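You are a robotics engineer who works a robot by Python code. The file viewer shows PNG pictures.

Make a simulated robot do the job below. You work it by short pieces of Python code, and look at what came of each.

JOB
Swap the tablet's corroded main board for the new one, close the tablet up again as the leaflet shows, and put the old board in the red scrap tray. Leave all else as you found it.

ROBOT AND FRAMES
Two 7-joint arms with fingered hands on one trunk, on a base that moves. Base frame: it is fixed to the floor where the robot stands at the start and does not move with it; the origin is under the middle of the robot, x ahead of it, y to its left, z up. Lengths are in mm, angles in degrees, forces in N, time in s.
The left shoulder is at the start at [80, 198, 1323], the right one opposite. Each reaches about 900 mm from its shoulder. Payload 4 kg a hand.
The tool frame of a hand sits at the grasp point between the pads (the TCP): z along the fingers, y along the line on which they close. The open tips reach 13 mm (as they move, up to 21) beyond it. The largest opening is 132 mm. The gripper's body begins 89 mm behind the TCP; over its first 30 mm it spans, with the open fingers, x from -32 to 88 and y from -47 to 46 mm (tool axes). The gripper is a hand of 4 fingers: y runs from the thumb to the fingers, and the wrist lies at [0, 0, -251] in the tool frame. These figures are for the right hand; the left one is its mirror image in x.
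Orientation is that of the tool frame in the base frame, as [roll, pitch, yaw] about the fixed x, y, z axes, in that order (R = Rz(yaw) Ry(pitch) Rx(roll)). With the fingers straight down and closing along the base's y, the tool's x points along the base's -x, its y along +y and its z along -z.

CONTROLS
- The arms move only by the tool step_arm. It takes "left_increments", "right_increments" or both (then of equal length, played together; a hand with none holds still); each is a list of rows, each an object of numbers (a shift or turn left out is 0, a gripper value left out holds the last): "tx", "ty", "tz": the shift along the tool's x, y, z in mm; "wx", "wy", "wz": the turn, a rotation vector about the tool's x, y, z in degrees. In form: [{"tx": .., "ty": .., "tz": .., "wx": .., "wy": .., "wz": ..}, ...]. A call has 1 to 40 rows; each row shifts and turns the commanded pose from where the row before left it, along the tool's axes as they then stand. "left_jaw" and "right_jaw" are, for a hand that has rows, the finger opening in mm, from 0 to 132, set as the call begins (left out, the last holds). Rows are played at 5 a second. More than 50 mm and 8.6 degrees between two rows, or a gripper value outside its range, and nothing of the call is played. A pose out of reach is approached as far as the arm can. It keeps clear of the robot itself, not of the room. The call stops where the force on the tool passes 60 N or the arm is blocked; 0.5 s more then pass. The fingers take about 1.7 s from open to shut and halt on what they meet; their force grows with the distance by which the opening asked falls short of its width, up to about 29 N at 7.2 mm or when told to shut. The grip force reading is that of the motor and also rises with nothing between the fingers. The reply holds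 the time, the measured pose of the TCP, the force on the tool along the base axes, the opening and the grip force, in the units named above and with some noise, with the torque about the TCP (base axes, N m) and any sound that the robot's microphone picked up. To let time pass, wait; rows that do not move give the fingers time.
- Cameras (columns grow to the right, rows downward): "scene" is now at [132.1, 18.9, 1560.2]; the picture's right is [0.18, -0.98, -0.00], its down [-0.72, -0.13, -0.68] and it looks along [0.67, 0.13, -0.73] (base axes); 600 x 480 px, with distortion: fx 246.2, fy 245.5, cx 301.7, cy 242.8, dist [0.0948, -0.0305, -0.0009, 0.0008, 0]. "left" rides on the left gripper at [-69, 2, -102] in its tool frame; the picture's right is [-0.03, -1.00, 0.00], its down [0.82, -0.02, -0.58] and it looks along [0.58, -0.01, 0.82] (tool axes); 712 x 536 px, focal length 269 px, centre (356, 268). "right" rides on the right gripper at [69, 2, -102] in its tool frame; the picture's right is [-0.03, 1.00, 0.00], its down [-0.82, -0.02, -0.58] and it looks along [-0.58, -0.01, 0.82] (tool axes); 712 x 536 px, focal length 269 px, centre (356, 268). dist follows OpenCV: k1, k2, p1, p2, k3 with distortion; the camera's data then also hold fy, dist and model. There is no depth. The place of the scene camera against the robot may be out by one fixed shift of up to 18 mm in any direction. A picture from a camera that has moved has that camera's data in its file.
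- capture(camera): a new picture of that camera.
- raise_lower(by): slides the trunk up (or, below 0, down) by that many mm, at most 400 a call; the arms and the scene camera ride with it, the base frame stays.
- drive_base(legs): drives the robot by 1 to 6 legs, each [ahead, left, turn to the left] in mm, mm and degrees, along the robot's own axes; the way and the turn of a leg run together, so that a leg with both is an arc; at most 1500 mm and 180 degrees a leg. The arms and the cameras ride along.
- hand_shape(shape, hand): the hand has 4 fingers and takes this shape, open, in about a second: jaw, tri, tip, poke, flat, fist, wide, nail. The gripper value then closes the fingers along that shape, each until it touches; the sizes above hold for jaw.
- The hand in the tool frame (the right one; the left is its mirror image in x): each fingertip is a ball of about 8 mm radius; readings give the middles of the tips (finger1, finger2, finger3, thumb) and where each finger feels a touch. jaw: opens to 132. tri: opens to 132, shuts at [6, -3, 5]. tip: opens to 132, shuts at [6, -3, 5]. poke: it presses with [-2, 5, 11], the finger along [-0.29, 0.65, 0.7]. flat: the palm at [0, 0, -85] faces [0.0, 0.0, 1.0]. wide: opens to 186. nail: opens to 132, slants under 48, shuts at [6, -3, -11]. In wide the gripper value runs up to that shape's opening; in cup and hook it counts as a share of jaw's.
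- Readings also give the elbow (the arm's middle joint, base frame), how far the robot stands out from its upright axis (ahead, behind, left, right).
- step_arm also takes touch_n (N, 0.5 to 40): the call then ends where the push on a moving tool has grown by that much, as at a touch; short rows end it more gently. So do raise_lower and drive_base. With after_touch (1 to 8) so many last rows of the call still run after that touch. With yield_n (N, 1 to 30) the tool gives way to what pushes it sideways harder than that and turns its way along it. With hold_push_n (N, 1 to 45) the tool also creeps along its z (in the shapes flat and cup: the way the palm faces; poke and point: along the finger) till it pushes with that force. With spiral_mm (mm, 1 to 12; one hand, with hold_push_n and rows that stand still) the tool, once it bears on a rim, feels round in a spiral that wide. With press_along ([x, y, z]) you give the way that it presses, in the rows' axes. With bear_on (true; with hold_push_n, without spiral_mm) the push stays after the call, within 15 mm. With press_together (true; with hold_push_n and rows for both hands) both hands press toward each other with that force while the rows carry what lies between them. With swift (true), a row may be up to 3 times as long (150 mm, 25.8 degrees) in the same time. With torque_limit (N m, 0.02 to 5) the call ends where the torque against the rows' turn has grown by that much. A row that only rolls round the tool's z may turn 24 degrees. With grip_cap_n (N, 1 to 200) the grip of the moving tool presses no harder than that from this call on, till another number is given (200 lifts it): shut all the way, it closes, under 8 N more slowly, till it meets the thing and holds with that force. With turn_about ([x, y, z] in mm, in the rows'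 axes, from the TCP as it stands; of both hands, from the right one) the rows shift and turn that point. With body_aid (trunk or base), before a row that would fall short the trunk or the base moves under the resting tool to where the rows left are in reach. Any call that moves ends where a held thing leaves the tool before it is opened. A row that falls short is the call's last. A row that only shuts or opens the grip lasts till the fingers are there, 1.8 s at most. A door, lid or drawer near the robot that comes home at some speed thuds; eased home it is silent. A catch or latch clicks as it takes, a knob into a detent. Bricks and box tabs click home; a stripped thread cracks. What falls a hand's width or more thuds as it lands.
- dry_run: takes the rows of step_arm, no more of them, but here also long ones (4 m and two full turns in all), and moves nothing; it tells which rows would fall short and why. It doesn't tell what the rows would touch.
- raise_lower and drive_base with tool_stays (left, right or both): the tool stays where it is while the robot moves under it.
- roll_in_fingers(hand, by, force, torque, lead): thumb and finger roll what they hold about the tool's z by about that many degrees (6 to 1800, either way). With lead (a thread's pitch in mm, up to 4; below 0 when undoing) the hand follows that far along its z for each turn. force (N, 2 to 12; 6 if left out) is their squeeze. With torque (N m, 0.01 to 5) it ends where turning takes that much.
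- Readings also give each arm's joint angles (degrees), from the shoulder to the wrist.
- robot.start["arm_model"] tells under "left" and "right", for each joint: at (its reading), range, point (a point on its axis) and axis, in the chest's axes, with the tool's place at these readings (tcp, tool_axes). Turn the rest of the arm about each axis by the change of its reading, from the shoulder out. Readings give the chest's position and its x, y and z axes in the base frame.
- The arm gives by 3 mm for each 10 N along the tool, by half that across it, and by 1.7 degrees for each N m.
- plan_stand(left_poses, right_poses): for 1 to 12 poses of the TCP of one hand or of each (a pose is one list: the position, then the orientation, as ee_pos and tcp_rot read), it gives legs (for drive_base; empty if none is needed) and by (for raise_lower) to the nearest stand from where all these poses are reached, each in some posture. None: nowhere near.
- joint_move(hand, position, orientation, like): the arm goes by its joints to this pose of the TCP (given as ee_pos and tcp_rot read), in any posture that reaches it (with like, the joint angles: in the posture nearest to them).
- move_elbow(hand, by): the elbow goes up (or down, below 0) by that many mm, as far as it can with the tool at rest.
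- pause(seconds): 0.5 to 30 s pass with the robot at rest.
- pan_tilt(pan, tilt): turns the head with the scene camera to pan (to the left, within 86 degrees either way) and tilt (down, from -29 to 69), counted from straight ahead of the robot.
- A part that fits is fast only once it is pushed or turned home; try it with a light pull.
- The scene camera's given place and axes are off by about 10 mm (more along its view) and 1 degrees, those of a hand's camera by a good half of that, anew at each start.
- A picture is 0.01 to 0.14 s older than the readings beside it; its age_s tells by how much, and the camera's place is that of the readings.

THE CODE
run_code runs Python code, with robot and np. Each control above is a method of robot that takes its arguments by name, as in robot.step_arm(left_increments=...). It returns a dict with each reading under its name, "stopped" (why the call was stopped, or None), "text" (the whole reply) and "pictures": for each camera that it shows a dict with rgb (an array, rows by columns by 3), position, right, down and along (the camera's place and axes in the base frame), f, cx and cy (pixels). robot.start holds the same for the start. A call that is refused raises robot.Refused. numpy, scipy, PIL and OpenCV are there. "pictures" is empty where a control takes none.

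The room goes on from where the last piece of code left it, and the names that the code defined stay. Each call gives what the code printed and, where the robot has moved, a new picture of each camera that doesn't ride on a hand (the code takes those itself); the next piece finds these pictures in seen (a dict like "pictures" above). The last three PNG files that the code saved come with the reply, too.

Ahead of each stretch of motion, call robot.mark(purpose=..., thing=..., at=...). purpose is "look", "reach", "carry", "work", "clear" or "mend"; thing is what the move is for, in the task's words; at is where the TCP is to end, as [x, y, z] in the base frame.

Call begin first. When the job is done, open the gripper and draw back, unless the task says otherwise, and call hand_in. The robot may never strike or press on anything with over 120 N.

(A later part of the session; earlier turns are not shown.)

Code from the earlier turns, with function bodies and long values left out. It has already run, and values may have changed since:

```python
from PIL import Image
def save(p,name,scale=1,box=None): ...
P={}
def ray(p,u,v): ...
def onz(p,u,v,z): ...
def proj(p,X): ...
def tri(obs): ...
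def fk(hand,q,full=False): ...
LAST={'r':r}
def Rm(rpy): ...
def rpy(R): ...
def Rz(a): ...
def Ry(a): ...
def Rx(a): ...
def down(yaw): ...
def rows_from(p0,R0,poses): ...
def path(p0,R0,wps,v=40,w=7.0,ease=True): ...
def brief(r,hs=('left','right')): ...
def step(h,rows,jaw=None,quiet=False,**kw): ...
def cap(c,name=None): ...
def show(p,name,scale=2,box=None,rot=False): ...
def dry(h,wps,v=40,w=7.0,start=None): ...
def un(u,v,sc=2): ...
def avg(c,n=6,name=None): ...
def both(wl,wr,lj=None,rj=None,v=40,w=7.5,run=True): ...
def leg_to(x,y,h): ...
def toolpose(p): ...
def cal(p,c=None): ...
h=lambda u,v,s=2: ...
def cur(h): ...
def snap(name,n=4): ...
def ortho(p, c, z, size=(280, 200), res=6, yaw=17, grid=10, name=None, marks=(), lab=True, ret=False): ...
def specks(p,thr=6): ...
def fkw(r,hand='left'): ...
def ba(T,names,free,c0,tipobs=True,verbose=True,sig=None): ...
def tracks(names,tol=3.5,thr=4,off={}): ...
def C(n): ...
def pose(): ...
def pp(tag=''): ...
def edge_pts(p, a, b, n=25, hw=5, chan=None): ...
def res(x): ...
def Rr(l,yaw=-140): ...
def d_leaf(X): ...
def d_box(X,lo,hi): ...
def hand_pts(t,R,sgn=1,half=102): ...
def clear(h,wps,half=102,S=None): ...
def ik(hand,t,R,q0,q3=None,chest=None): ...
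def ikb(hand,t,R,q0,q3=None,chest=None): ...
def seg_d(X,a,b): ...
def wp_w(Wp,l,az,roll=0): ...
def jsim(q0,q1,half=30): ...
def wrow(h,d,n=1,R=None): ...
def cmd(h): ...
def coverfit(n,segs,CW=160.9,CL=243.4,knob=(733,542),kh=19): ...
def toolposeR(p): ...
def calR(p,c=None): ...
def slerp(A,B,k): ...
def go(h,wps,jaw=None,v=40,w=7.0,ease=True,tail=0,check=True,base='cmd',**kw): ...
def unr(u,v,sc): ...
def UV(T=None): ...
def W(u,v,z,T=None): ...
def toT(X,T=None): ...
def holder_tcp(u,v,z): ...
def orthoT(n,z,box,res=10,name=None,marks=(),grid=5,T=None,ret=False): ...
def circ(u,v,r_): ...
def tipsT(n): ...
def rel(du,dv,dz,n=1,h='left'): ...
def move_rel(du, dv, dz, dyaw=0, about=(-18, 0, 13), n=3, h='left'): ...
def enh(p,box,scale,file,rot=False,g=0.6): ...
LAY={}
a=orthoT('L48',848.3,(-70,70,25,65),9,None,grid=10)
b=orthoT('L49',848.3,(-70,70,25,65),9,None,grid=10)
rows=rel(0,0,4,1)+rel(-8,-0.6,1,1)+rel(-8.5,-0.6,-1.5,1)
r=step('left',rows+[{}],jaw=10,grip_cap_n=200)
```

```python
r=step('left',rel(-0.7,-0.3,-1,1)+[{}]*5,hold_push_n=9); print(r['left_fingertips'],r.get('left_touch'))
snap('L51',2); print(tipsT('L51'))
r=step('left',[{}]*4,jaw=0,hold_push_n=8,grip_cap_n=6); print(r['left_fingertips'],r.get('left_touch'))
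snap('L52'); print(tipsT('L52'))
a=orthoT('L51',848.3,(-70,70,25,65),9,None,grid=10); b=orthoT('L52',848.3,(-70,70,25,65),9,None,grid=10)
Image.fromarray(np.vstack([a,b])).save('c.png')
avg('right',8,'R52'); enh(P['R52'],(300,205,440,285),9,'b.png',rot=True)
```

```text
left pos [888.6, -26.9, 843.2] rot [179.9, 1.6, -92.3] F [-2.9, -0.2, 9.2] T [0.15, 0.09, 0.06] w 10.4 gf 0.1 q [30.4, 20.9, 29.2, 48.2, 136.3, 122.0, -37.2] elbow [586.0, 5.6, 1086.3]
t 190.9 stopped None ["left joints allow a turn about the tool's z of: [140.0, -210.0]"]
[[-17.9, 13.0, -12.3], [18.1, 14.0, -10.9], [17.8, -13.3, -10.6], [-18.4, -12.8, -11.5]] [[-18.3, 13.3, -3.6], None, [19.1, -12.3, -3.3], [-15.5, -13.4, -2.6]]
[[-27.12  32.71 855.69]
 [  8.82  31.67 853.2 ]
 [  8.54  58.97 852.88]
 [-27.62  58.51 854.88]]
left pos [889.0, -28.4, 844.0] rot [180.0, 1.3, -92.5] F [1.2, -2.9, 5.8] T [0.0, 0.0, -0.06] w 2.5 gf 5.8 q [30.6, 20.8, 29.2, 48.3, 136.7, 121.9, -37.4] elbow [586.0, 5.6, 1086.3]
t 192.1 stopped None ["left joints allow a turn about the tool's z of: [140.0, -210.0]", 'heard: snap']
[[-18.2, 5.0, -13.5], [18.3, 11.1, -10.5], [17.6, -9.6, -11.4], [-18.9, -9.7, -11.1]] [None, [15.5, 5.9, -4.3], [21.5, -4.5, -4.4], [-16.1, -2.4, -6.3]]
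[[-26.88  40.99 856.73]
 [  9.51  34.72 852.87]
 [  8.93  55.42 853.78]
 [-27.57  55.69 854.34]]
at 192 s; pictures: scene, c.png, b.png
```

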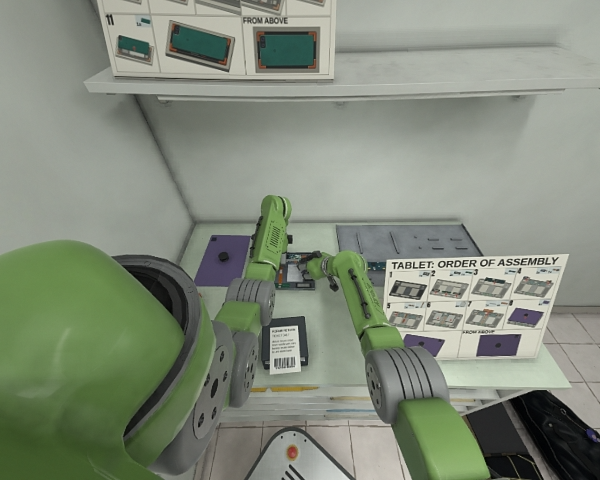

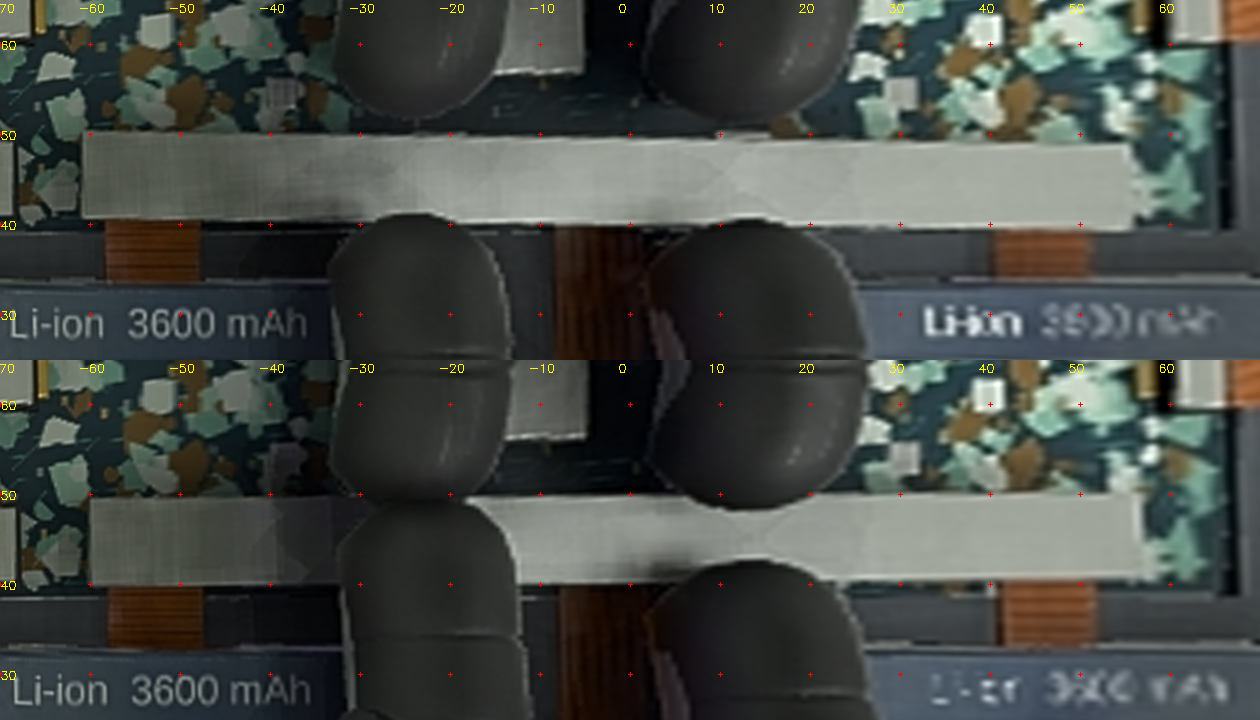

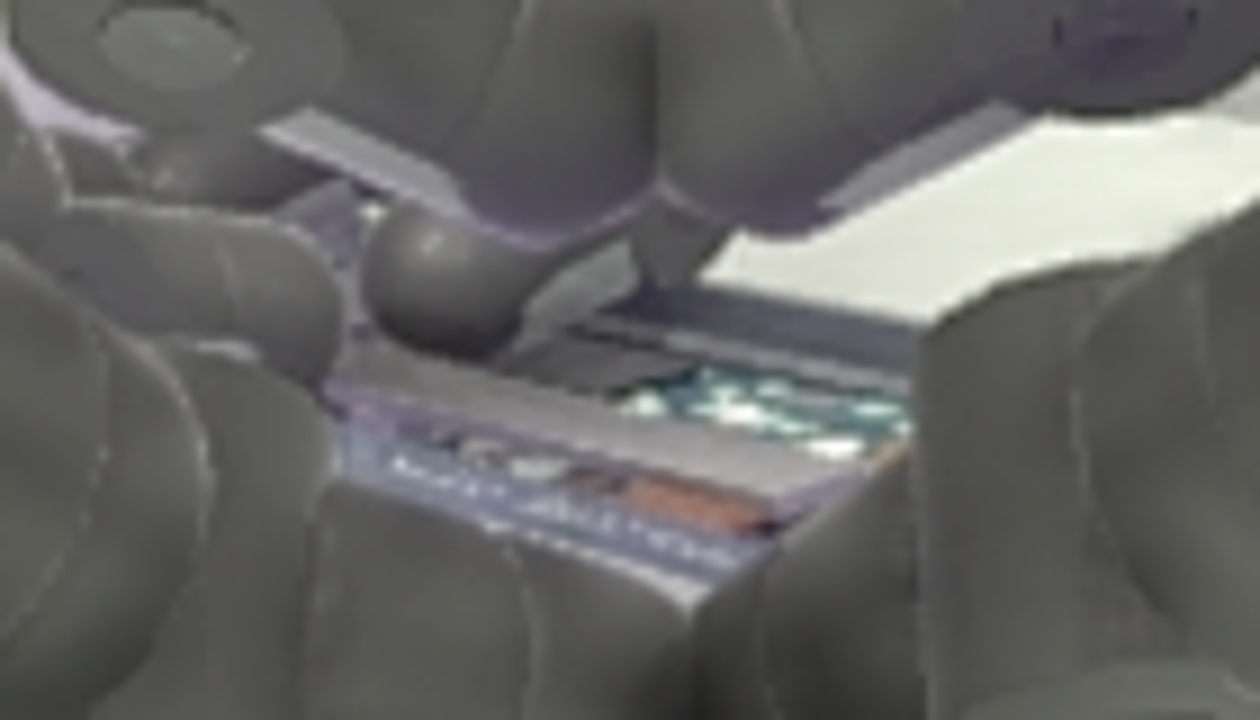

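```python
robot.mark(purpose="work",thing="grey strip",at=list(W(-8.5,44,850)))
r=step('left',[{}]*2,jaw=0,hold_push_n=6,grip_cap_n=12); print(r['left_fingertips'],r.get('left_touch'))
r=step('left',rel(0,0,3,2)+rel(0,0,5,2)+[{}]); print(r['left_fingertips'],r.get('left_touch'))
snap('L53'); print(tipsT('L53'))
show(P['L53'],'a.png',2)
avg('right',8,'R53'); enh(P['R53'],(300,205,440,285),9,'b.png',rot=True)
```

```text
left pos [889.1, -28.4, 843.9] rot [180.0, 1.3, -92.5] F [2.0, -3.0, 5.6] T [-0.11, -0.03, -0.04] w 1.9 gf 12.3 q [30.6, 20.8, 29.2, 48.4, 136.7, 121.9, -37.5] elbow [586.0, 5.6, 1086.3]
t 192.8 stopped None ["left joints allow a turn about the tool's z of: [140.0, -210.0]"]
[[-18.4, 2.8, -13.7], [18.3, 11.1, -10.5], [18.3, -8.7, -11.2], [-18.9, -9.7, -11.1]] [None, [14.9, 6.2, -3.5], [21.4, -5.2, -4.9], None]
left pos [888.8, -26.9, 847.4] rot [179.7, 1.4, -92.4] F [-0.1, -0.2, 0.4] T [0.03, -0.06, 0.02] w 1.0 gf 12.5 q [30.5, 20.1, 30.4, 48.7, 135.6, 123.6, -38.3] elbow [579.9, 4.5, 1085.3]
t 194.5 stopped stopped in row 5 (left hand): the held thing left the tool; the commanded pose is now the measured one ["left joints allow a turn about the tool's z of: [140.0, -210.0]", 'heard: pop', 'stopped in row 5 (left hand): the held thing left the tool; the commanded pose is now the measured one']
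[[-18.2, 3.8, -13.0], [18.5, 10.9, -9.7], [17.9, -9.6, -10.5], [-19.0, -6.3, -11.8]] [None, [18.1, 5.8, -3.1], [19.3, -5.1, -3.2], None]
[[-27.7   40.88 860.65]
 [  8.87  33.63 856.38]
 [  8.37  54.13 857.09]
 [-28.5   50.98 859.42]]
at 194 s; pictures: scene, a.png, b.png
```

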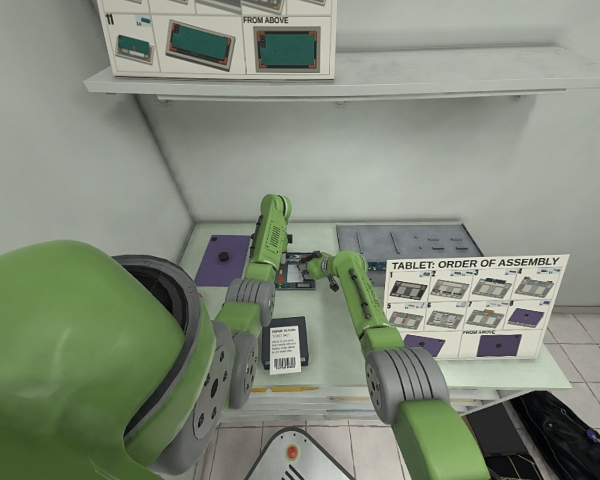

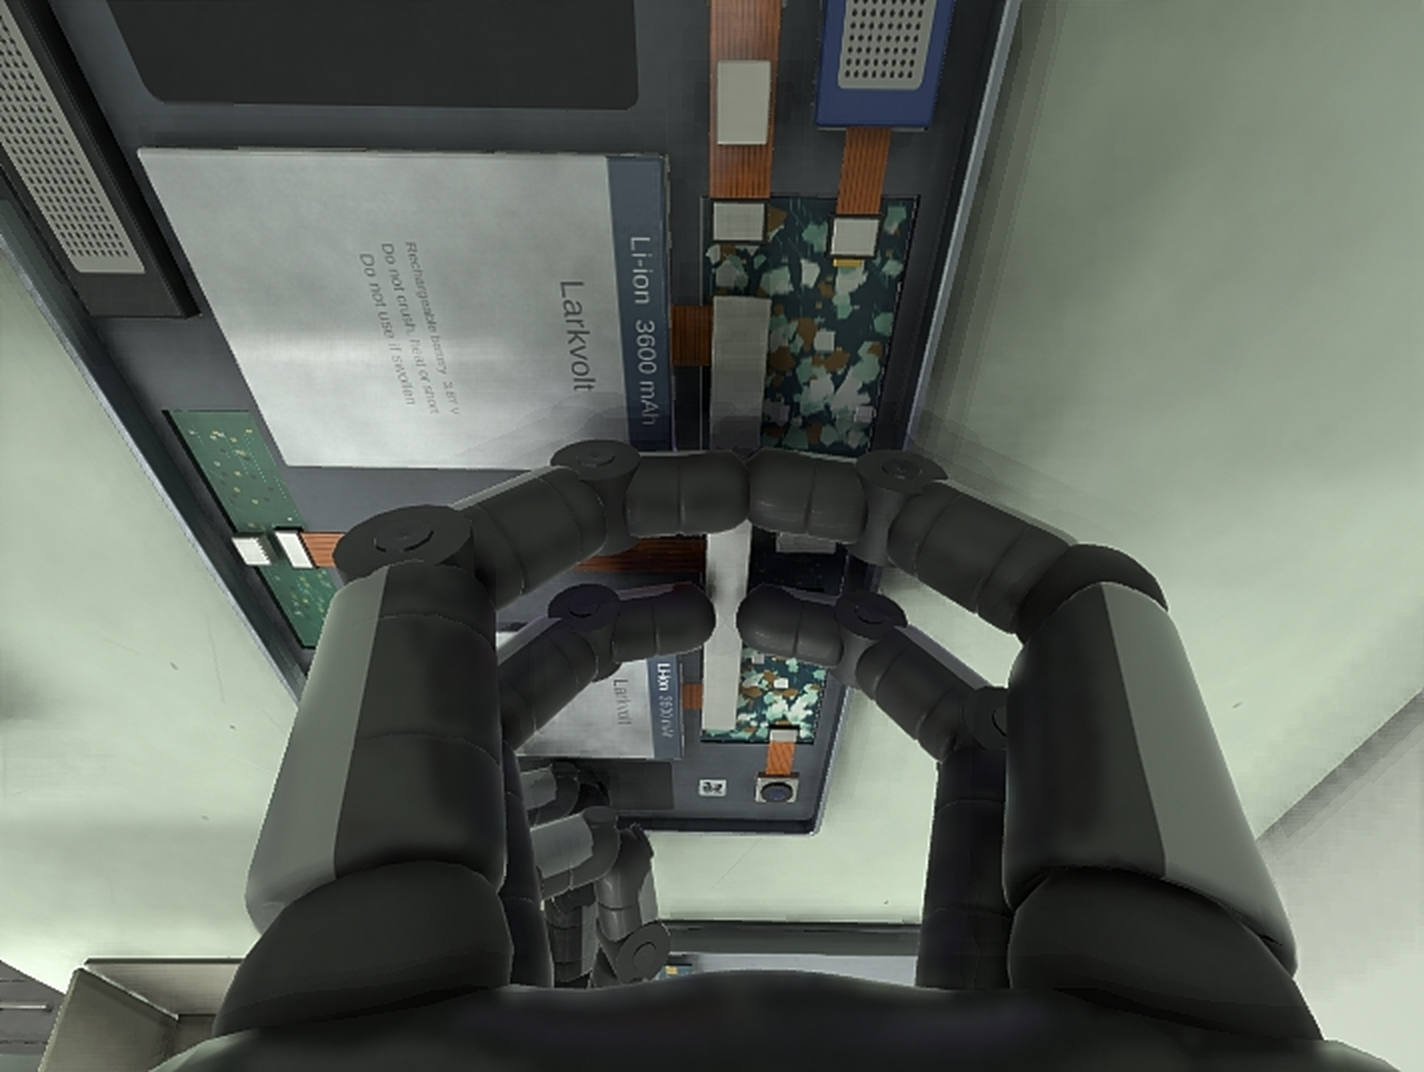

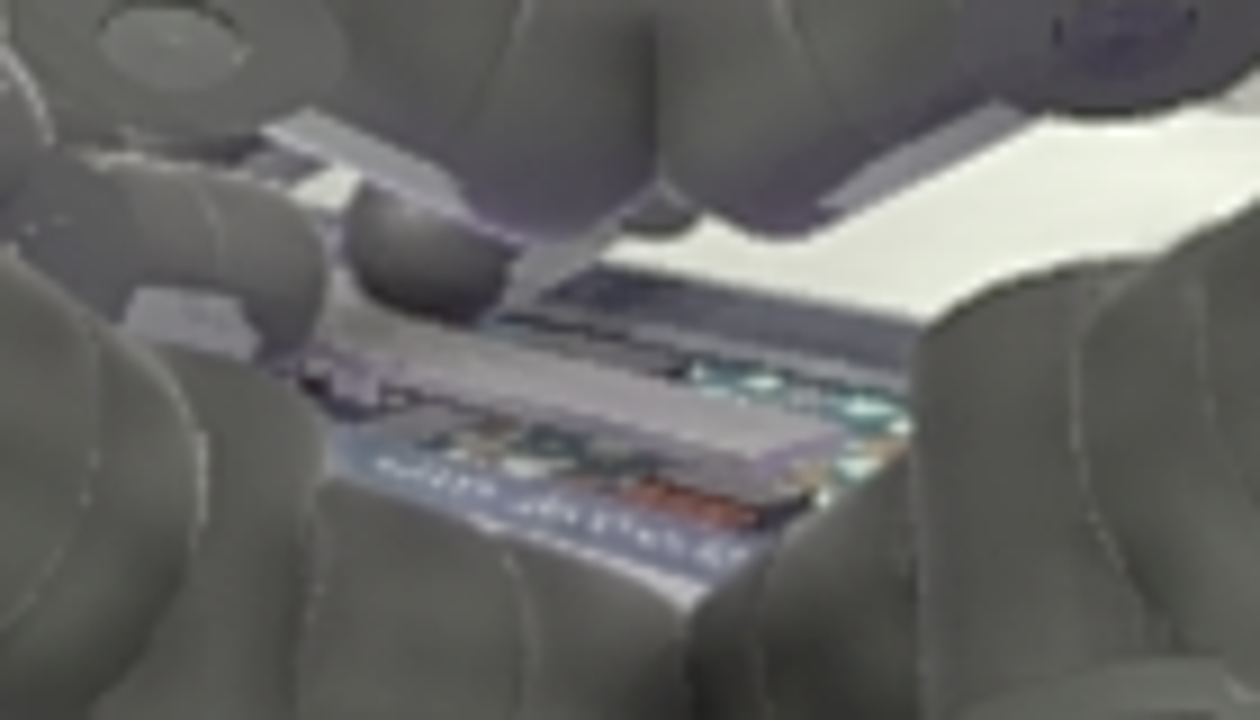

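```python
robot.mark(purpose="carry",thing="grey strip",at=[574,112,840])
r=step('left',rel(0,0,9,2)); print(r['left_fingertips'],r.get('left_touch'))
snap('L54'); print(tipsT('L54'))
show(P['L54'],'a.png',2)
avg('right',8,'R54'); enh(P['R54'],(300,205,440,285),9,'b.png',rot=True)
```

```text
left pos [888.3, -27.0, 856.7] rot [179.7, 1.4, -92.4] F [-0.8, -0.1, -0.2] T [-0.02, 0.02, 0.02] w 1.0 gf 11.9 q [30.6, 19.9, 31.7, 48.8, 134.5, 125.4, -39.5] elbow [584.7, 8.4, 1091.1]
t 195.4 stopped None ["left joints allow a turn about the tool's z of: [140.0, -210.0]"]
[[-18.2, 3.8, -13.0], [18.5, 10.9, -9.7], [17.9, -9.6, -10.5], [-19.0, -6.3, -11.8]] [None, [18.5, 5.8, -3.1], [18.8, -4.1, -2.9], None]
[[-28.58  41.56 869.89]
 [  8.01  34.32 865.73]
 [  7.49  54.82 866.42]
 [-29.37  51.66 868.64]]
at 195 s; pictures: scene, a.png, b.png
```

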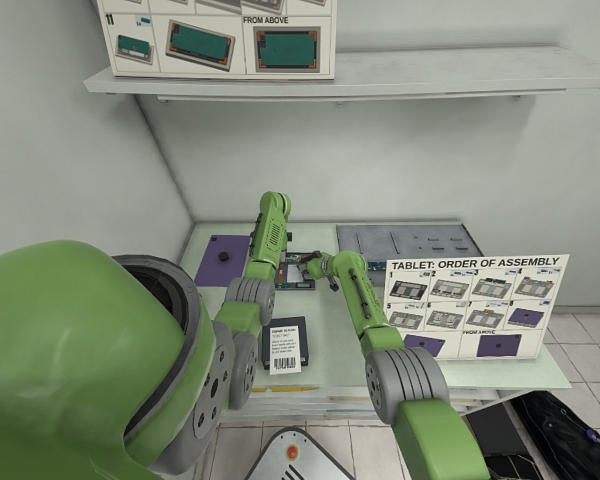

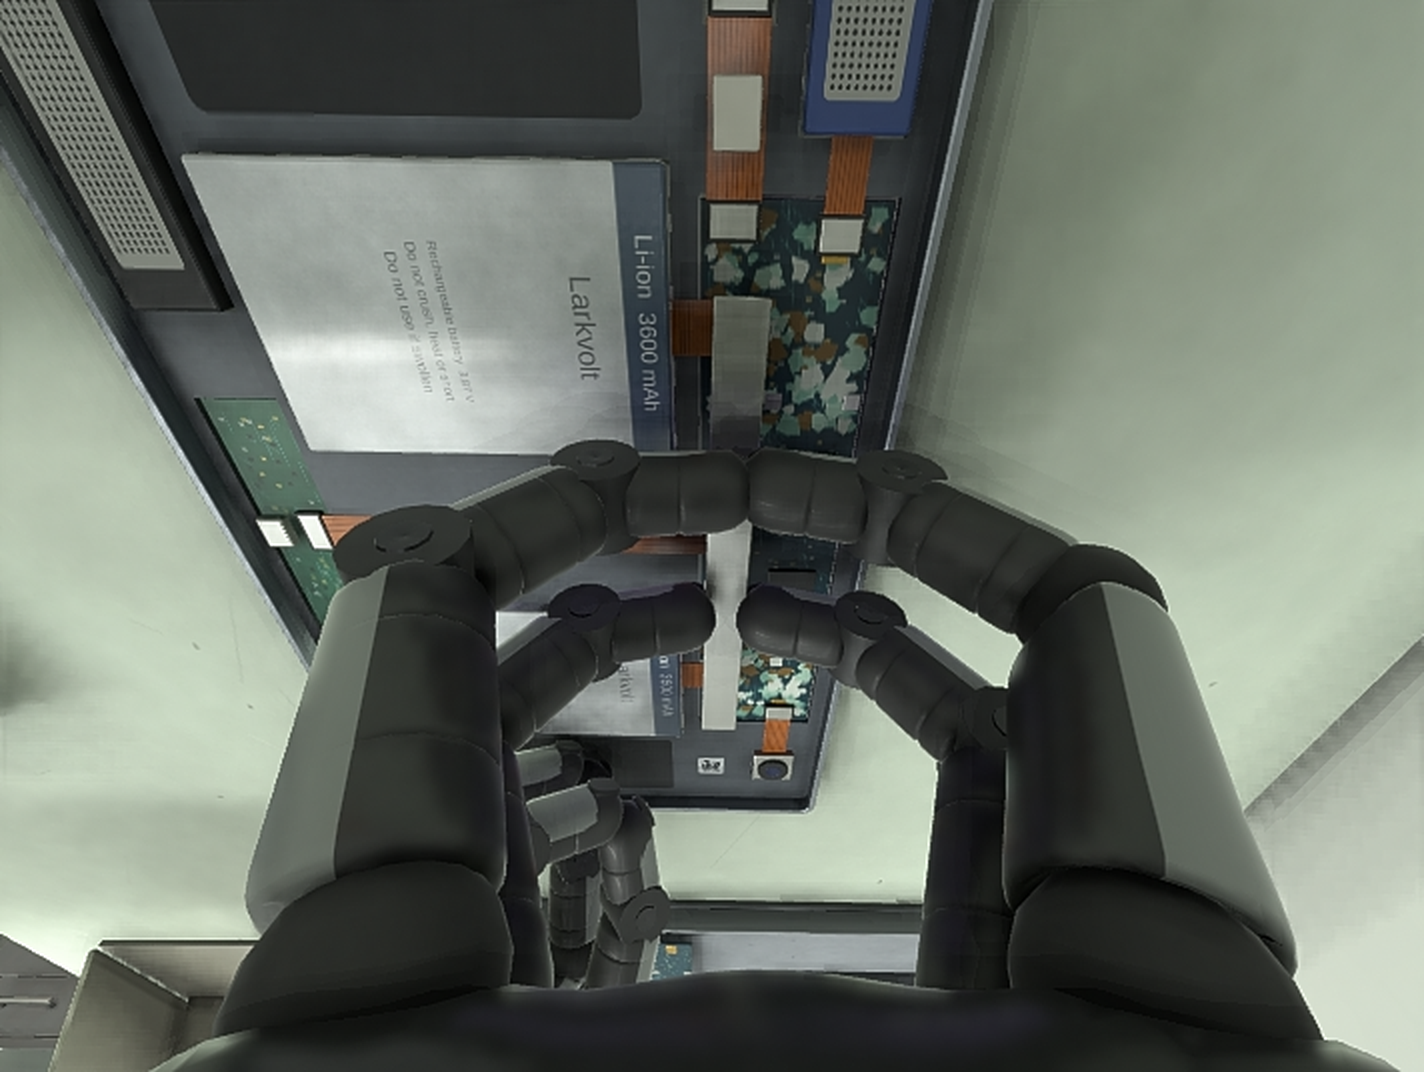

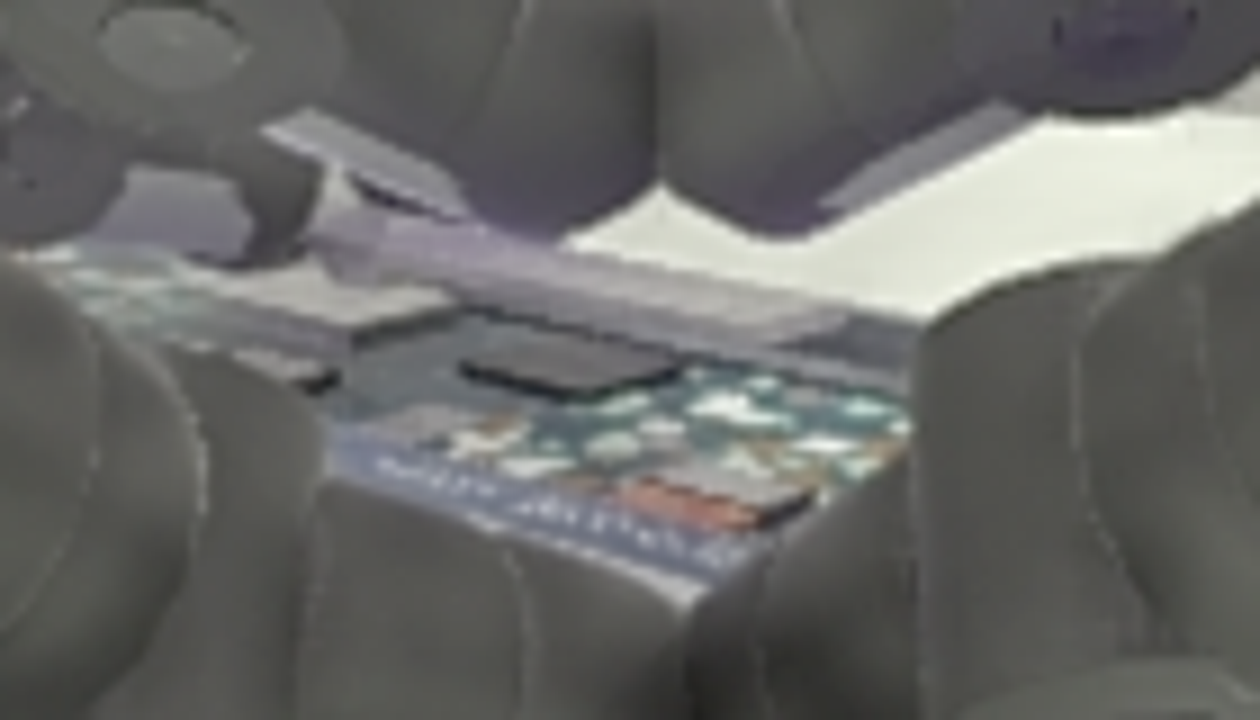

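```python
p0=cmd('left'); print(p0)
r=go('left',[(p0+[-18,12,6],None),((740,80,862),None),((590,118,852),None),((572,121,844),None)],v=34)
print(r['left_fingertips'],r.get('left_touch'))
if not r['stopped']:
    r=step('left',rel(0,0,-8,4),touch_n=1.5); print(r['left_fingertips'],r.get('left_touch'))
snap('L55'); show(P['L55'],'a.png',2)
```

```text
[888.13 -27.16 856.5 ]
left pos [573.5, 120.1, 842.8] rot [179.9, 1.3, -92.5] F [0.1, -0.8, 0.1] T [0.01, -0.02, -0.02] w 1.0 gf 11.8 q [60.1, -51.6, 53.8, 102.3, 131.1, 131.0, -72.7] elbow [289.2, -1.1, 1053.0]
t 198.4 stopped None ["left joints allow a turn about the tool's z of: [100.0, -260.0]"]
[[-18.2, 3.8, -13.0], [18.5, 10.9, -9.7], [17.9, -9.6, -10.5], [-19.0, -6.3, -11.8]] [None, [17.7, 4.2, -3.1], [17.5, -4.3, -2.8], None]
left pos [573.1, 120.6, 839.9] rot [179.8, 1.4, -92.4] F [0.0, -0.2, 1.2] T [-0.06, 0.01, -0.03] w 1.2 gf 12.1 q [60.2, -51.3, 53.4, 102.0, 131.3, 130.5, -72.5] elbow [290.0, -0.8, 1052.8]
t 199.7 stopped stopped in row 4 (left hand): the force on the tool changed by as much as was asked; the commanded pose now lies on the row's line, as far along as the tool got ["left joints allow a turn about the tool's z of: [100.0, -260.0]", "stopped in row 4 (left hand): the force on the tool changed by as much as was asked; the commanded pose now lies on the row's line, as far along as the tool got"]
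[[-18.2, 3.8, -13.0], [18.5, 10.9, -9.7], [17.9, -9.6, -10.5], [-19.0, -6.3, -11.8]] [None, [18.3, 5.4, -2.8], [17.5, -4.1, -2.8], None]
at 200 s; pictures: scene, a.png
```

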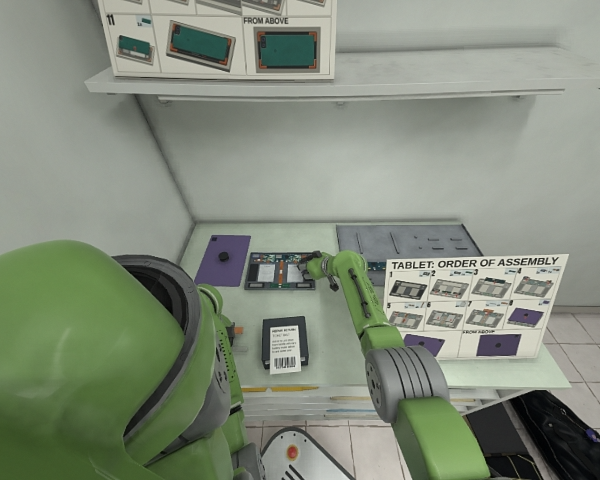

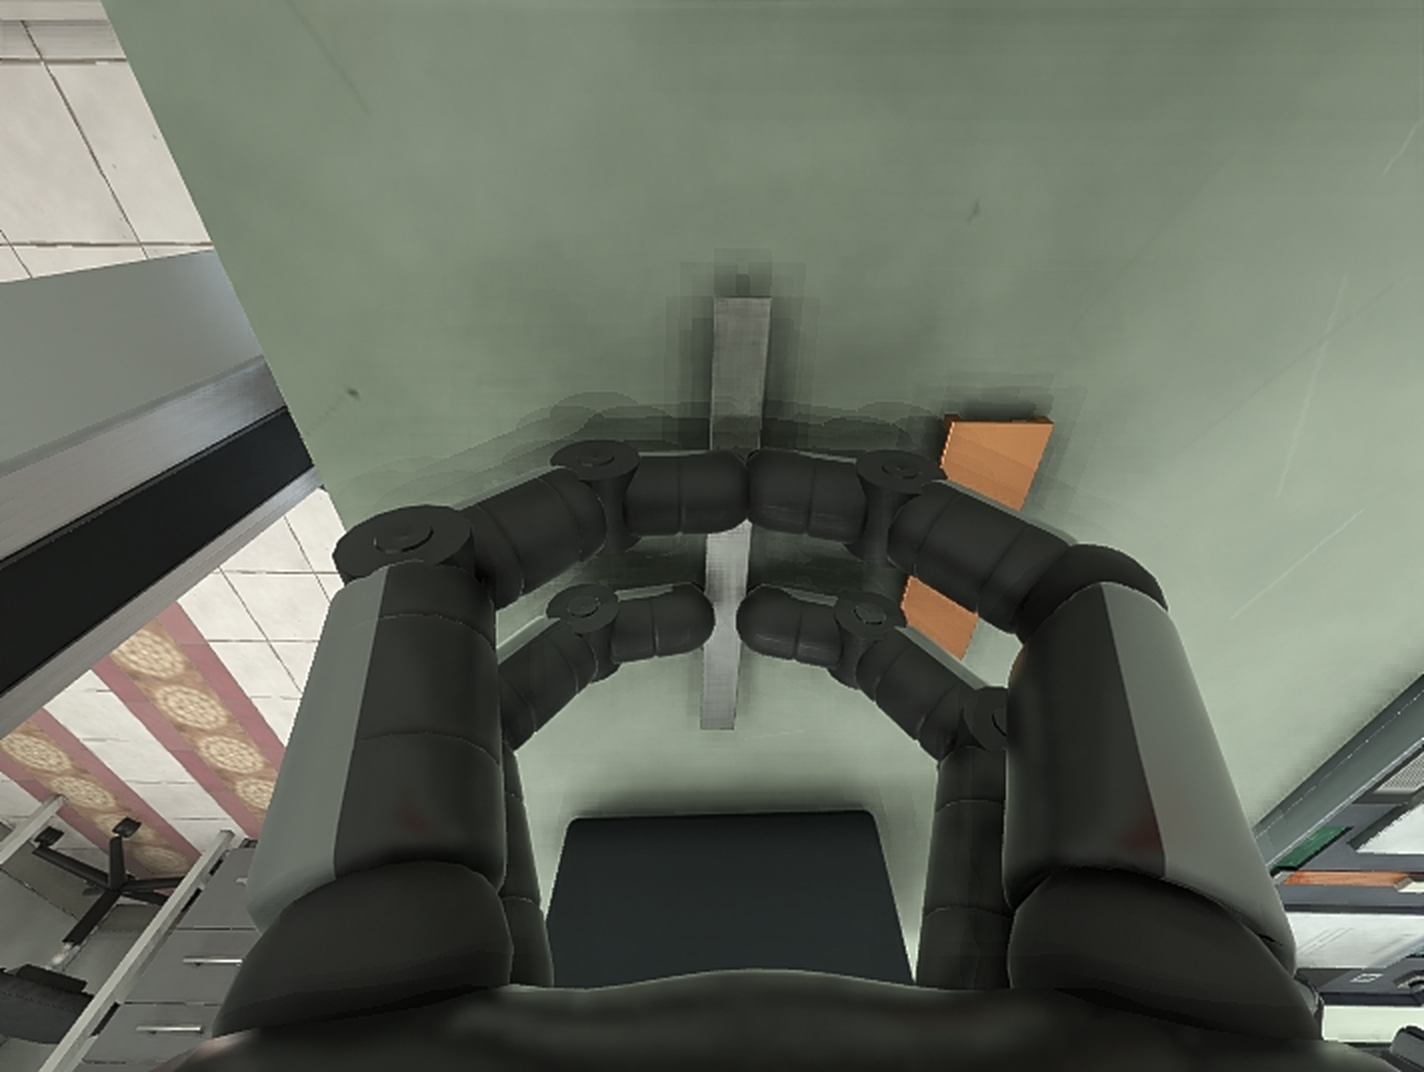

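```python
LAY['strip']=(cmd('left'),cur('left')[1])
robot.mark(purpose="clear",thing="grey strip",at=[574,120,852])
r=step('left',[{}]*1+rel(0,0,1,1)+rel(0,0,7,1),jaw=14,grip_cap_n=200)
snap('L56',2)
T=W(-51.5,-8.2,861)
robot.mark(purpose="reach",thing="left battery",at=list(W(-51.5,-8.2,847)))
p0=cmd('left')
r=go('left',[(p0+[6,-2,16],None),((720,65,885),down(-47)),(T+[-14,6,8],down(-5)),(T,down(-2.25))],v=42,w=8.3,tail=1,jaw=55)
snap('L57'); print(tipsT('L57')); show(P['L57'],'a.png',2)
orthoT('L57',848.5,(-125,30,-65,80),8,'c.png',grid=10); show(P['L56'],'b.png',1.5)
```

```text
left pos [572.7, 122.7, 846.2] rot [179.9, 1.5, -92.4] F [-0.1, -1.7, -0.9] T [0.01, 0.01, -0.03] w 13.9 gf 0.0 q [60.5, -52.0, 54.8, 102.3, 130.3, 132.0, -73.8] elbow [292.6, -0.7, 1054.2]
t 201.4 stopped None ["left joints allow a turn about the tool's z of: [100.0, -260.0]"]
left pos [835.2, 18.2, 859.7] rot [179.9, -0.1, -2.2] F [0.3, 0.4, 0.2] T [0.04, -0.01, 0.0] w 54.8 gf 0.1 q [36.1, 10.6, 25.8, 72.9, 125.9, 140.4, 35.3] elbow [532.1, 27.3, 1047.4]
t 204.9 stopped None ["left joints allow a turn about the tool's z of: [220.0, -140.0]"]
[[-17.41 -27.3  867.26]
 [-17.1    7.6  866.73]
 [-87.7    7.92 866.91]
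 [-88.21 -29.37 865.04]]
at 205 s; pictures: scene, a.png, c.png, b.png
```

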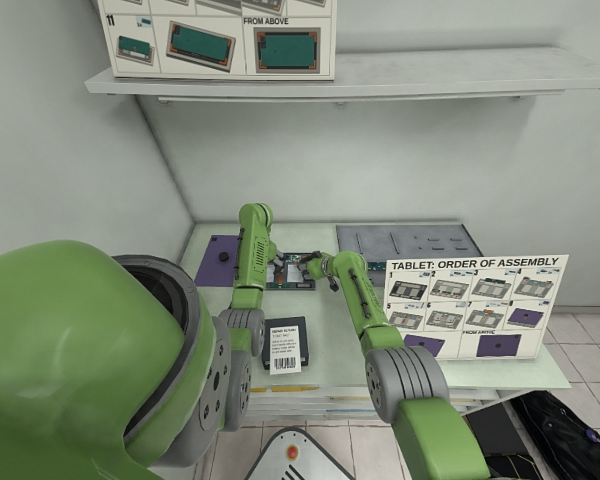

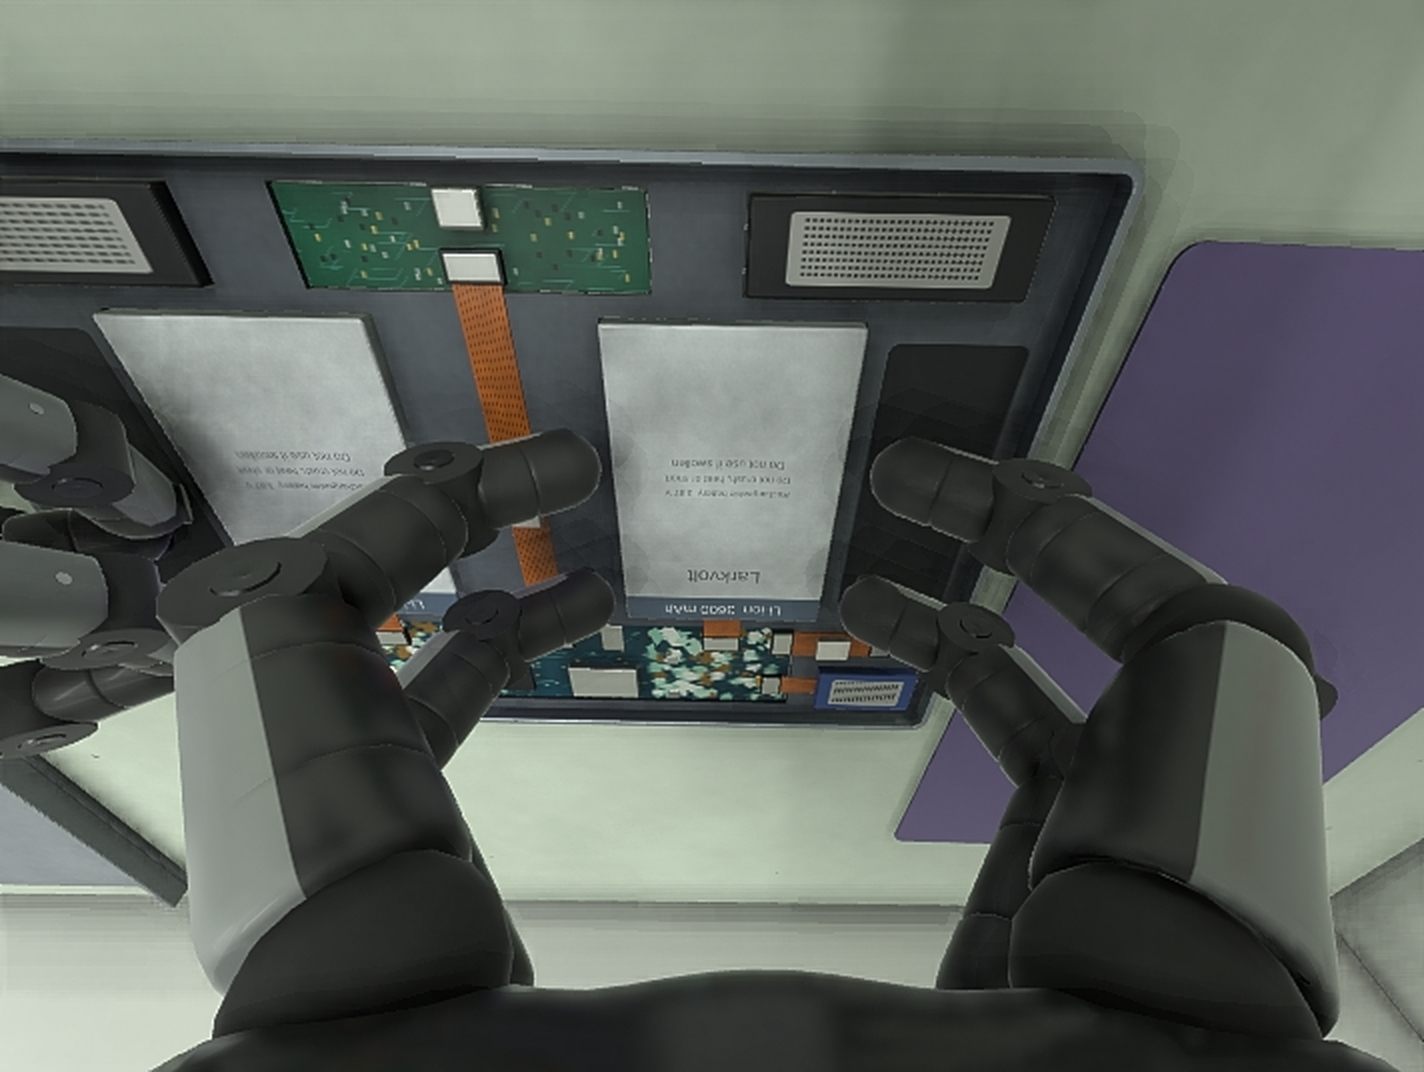

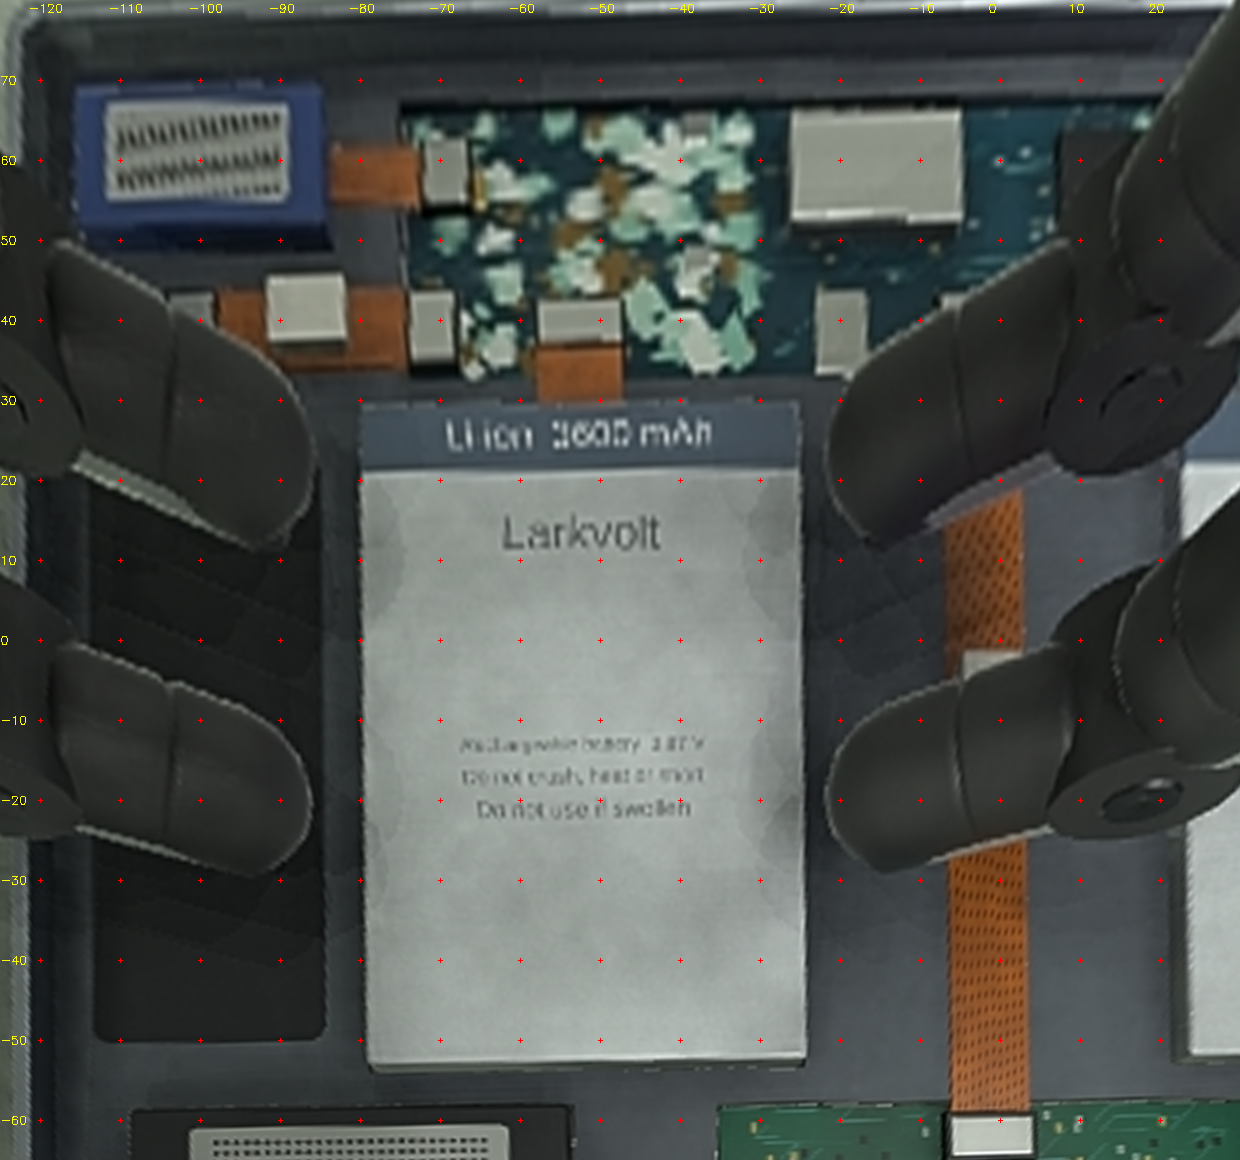

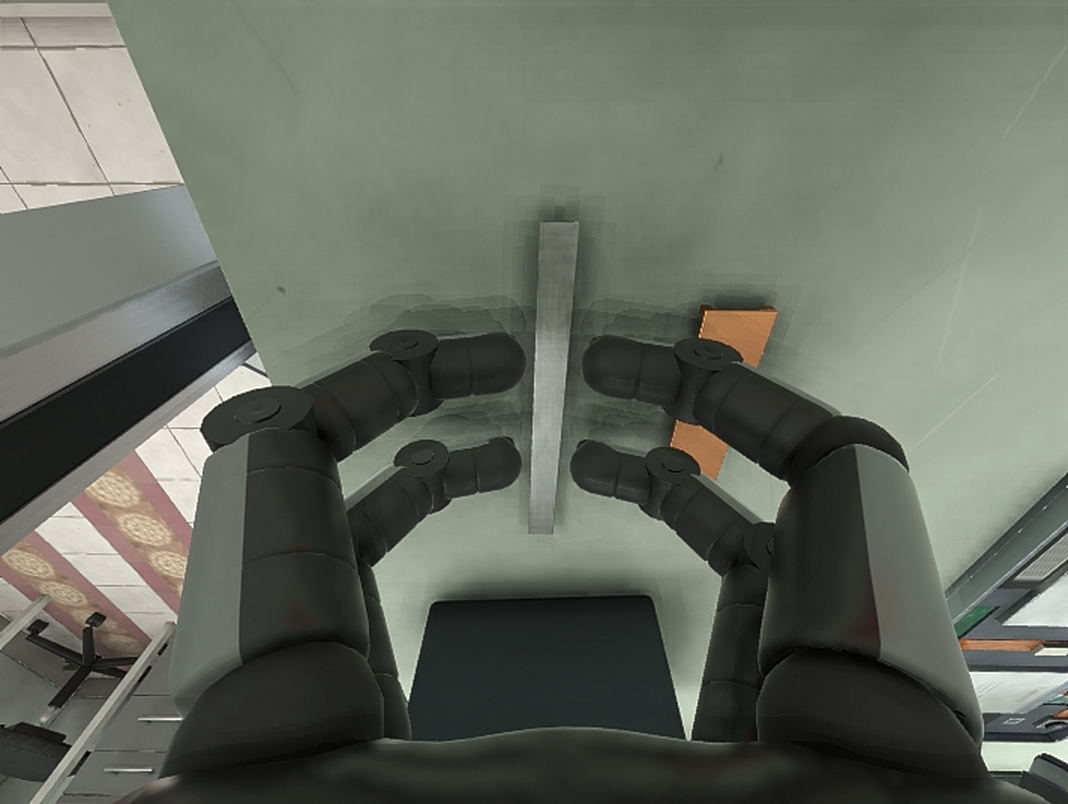

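```python
P['batL_ref']=P['L57']
r=step('left',rel(0.4,0.6,-9,2))
r=step('left',[{}]*6,hold_push_n=9); print(r['left_fingertips'],r.get('left_touch'))
r=step('left',[{}]*5,jaw=20,hold_push_n=9,grip_cap_n=16); print(r['left_fingertips'],r.get('left_touch'))
snap('L58'); print(tipsT('L58')); show(P['L58'],'a.png',2)
```

```text
left pos [836.0, 17.7, 852.3] rot [179.9, -0.1, -2.3] F [-0.4, 0.1, 0.1] T [0.01, -0.02, 0.0] w 54.8 gf 0.1 q [36.1, 11.5, 24.0, 72.5, 127.7, 137.8, 37.1] elbow [533.4, 26.0, 1046.6]
t 205.7 stopped None ["left joints allow a turn about the tool's z of: [220.0, -140.0]"]
left pos [837.5, 17.3, 848.5] rot [-179.9, -0.3, -2.2] F [-2.3, 0.0, 8.9] T [0.14, 0.11, 0.02] w 54.7 gf 0.2 q [36.0, 12.0, 23.0, 72.3, 128.7, 136.2, 38.5] elbow [534.2, 26.1, 1044.9]
t 207.1 stopped None ["left joints allow a turn about the tool's z of: [220.0, -130.0]"]
[[-18.2, 35.3, -6.0], [17.6, 35.6, -6.0], [17.9, -35.0, -6.3], [-18.8, -35.1, -5.4]] [[-20.4, 33.3, 3.3], None, [16.9, -33.0, 3.4], [-17.7, -32.9, 3.7]]
left pos [838.3, 17.2, 846.3] rot [-180.0, -0.2, -2.2] F [-0.7, 0.6, 7.0] T [0.15, 0.11, 0.01] w 50.1 gf 11.6 q [36.0, 12.1, 22.7, 72.2, 129.1, 135.8, 38.7] elbow [532.4, 27.1, 1042.9]
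t 208.6 stopped None ["left joints allow a turn about the tool's z of: [220.0, -130.0]"]
[[-17.7, 31.9, -8.8], [17.6, 30.9, -8.8], [17.9, -31.8, -9.7], [-18.8, -32.5, -8.9]] [[-20.8, 28.4, -1.5], [16.2, 28.2, -2.1], [21.3, -28.5, -1.3], [-18.1, -28.2, -1.4]]
[[-20.69 -24.12 853.55]
 [-21.67  11.18 853.64]
 [-84.37  11.51 854.54]
 [-85.09 -25.19 853.64]]
at 209 s; pictures: scene, a.png
```

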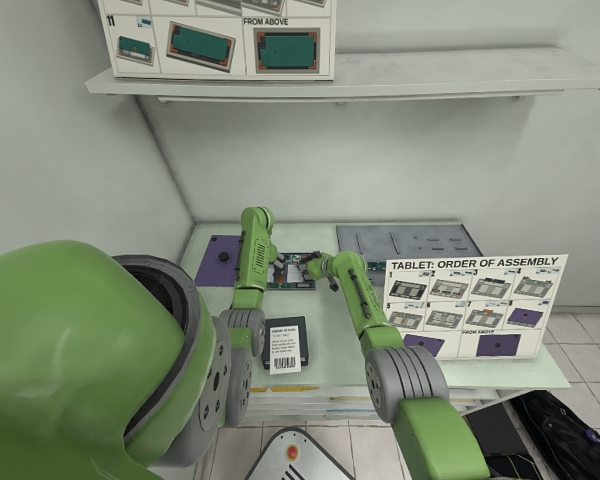

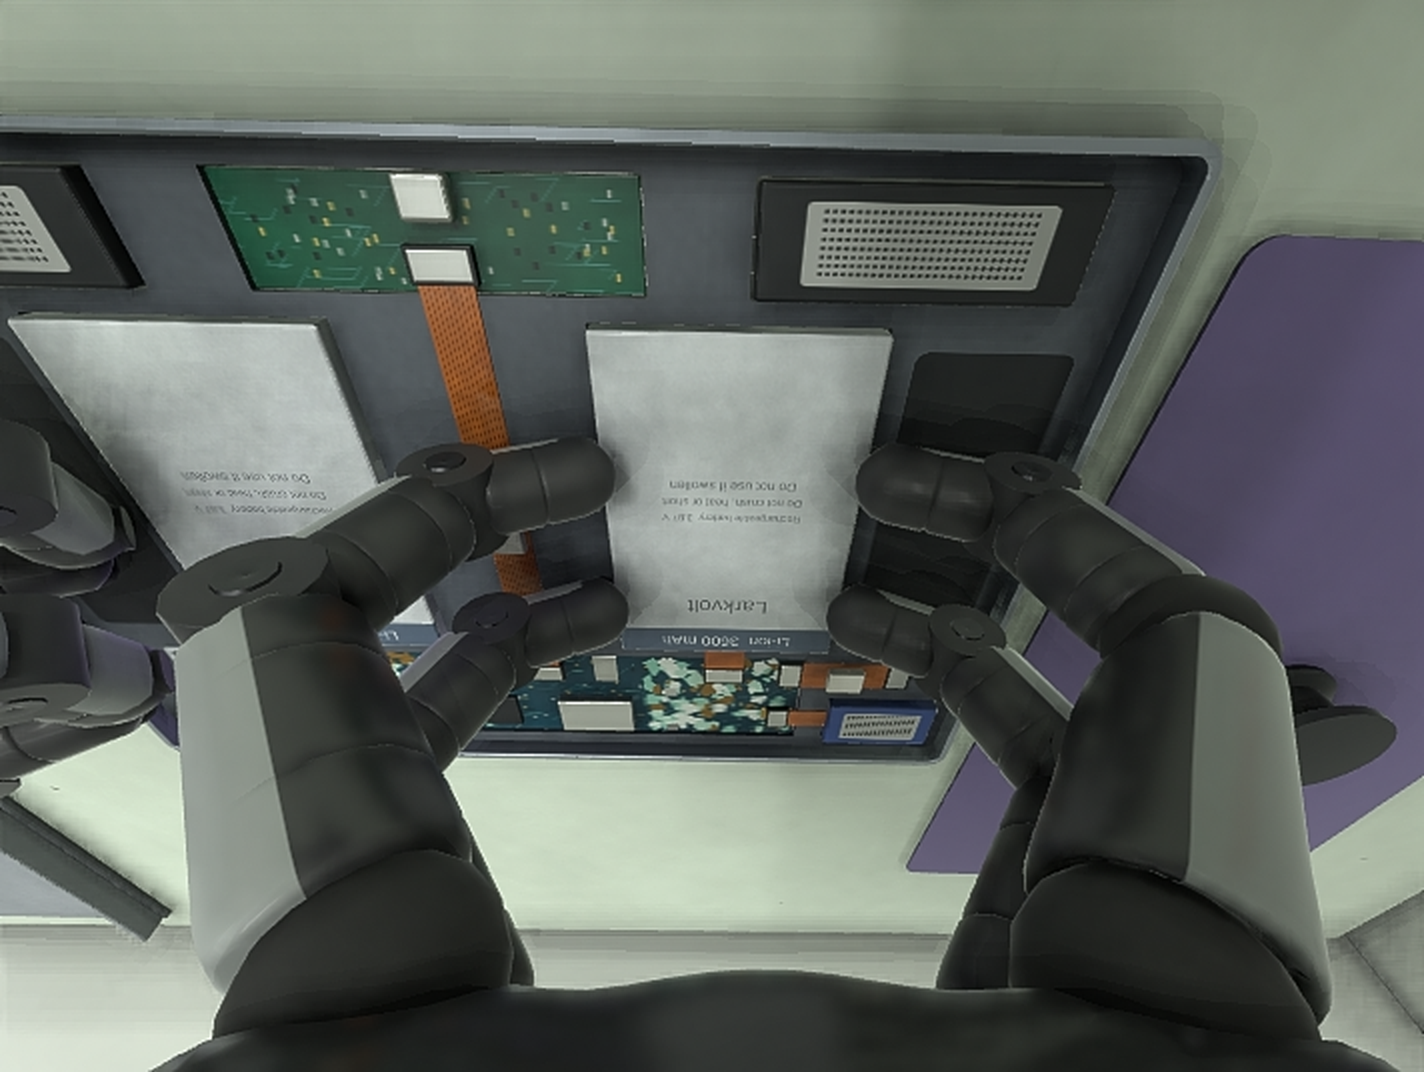

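```python
robot.mark(purpose="work",thing="left battery",at=list(W(-51.5,-7,853)))
r=step('left',rel(0,0,3,2)+rel(0,0,7,4)+[{}]); print(r['left_fingertips'],r.get('left_touch'),r['right_ft_force'],r['right_ee_pos'])
snap('L59'); print(tipsT('L59')); show(P['L59'],'a.png',2)
```

```text
left pos [837.7, 18.0, 849.6] rot [-179.7, 0.0, -2.2] F [1.5, -1.2, -5.6] T [0.22, -0.01, 0.11] w 50.8 gf 16.3 q [36.0, 11.4, 23.8, 72.5, 127.5, 137.5, 37.6] elbow [531.1, 28.7, 1042.5]
t 210.4 stopped None ["left joints allow a turn about the tool's z of: [220.0, -140.0]"]
[[-17.8, 32.6, -8.0], [18.3, 32.3, -9.8], [18.5, -31.2, -9.0], [-19.6, -30.1, -8.7]] [[-21.5, 28.3, -0.5], [15.7, 28.0, -0.8], [21.1, -27.3, -0.4], [-17.9, -26.9, -1.0]] [-1.8, 0.8, 12.9] [841.6, -122.6, 871.9]
[[-20.35 -24.33 856.16]
 [-20.74  11.77 857.97]
 [-84.25  11.79 857.51]
 [-83.04 -26.3  857.19]]
at 210 s; pictures: scene, a.png
```

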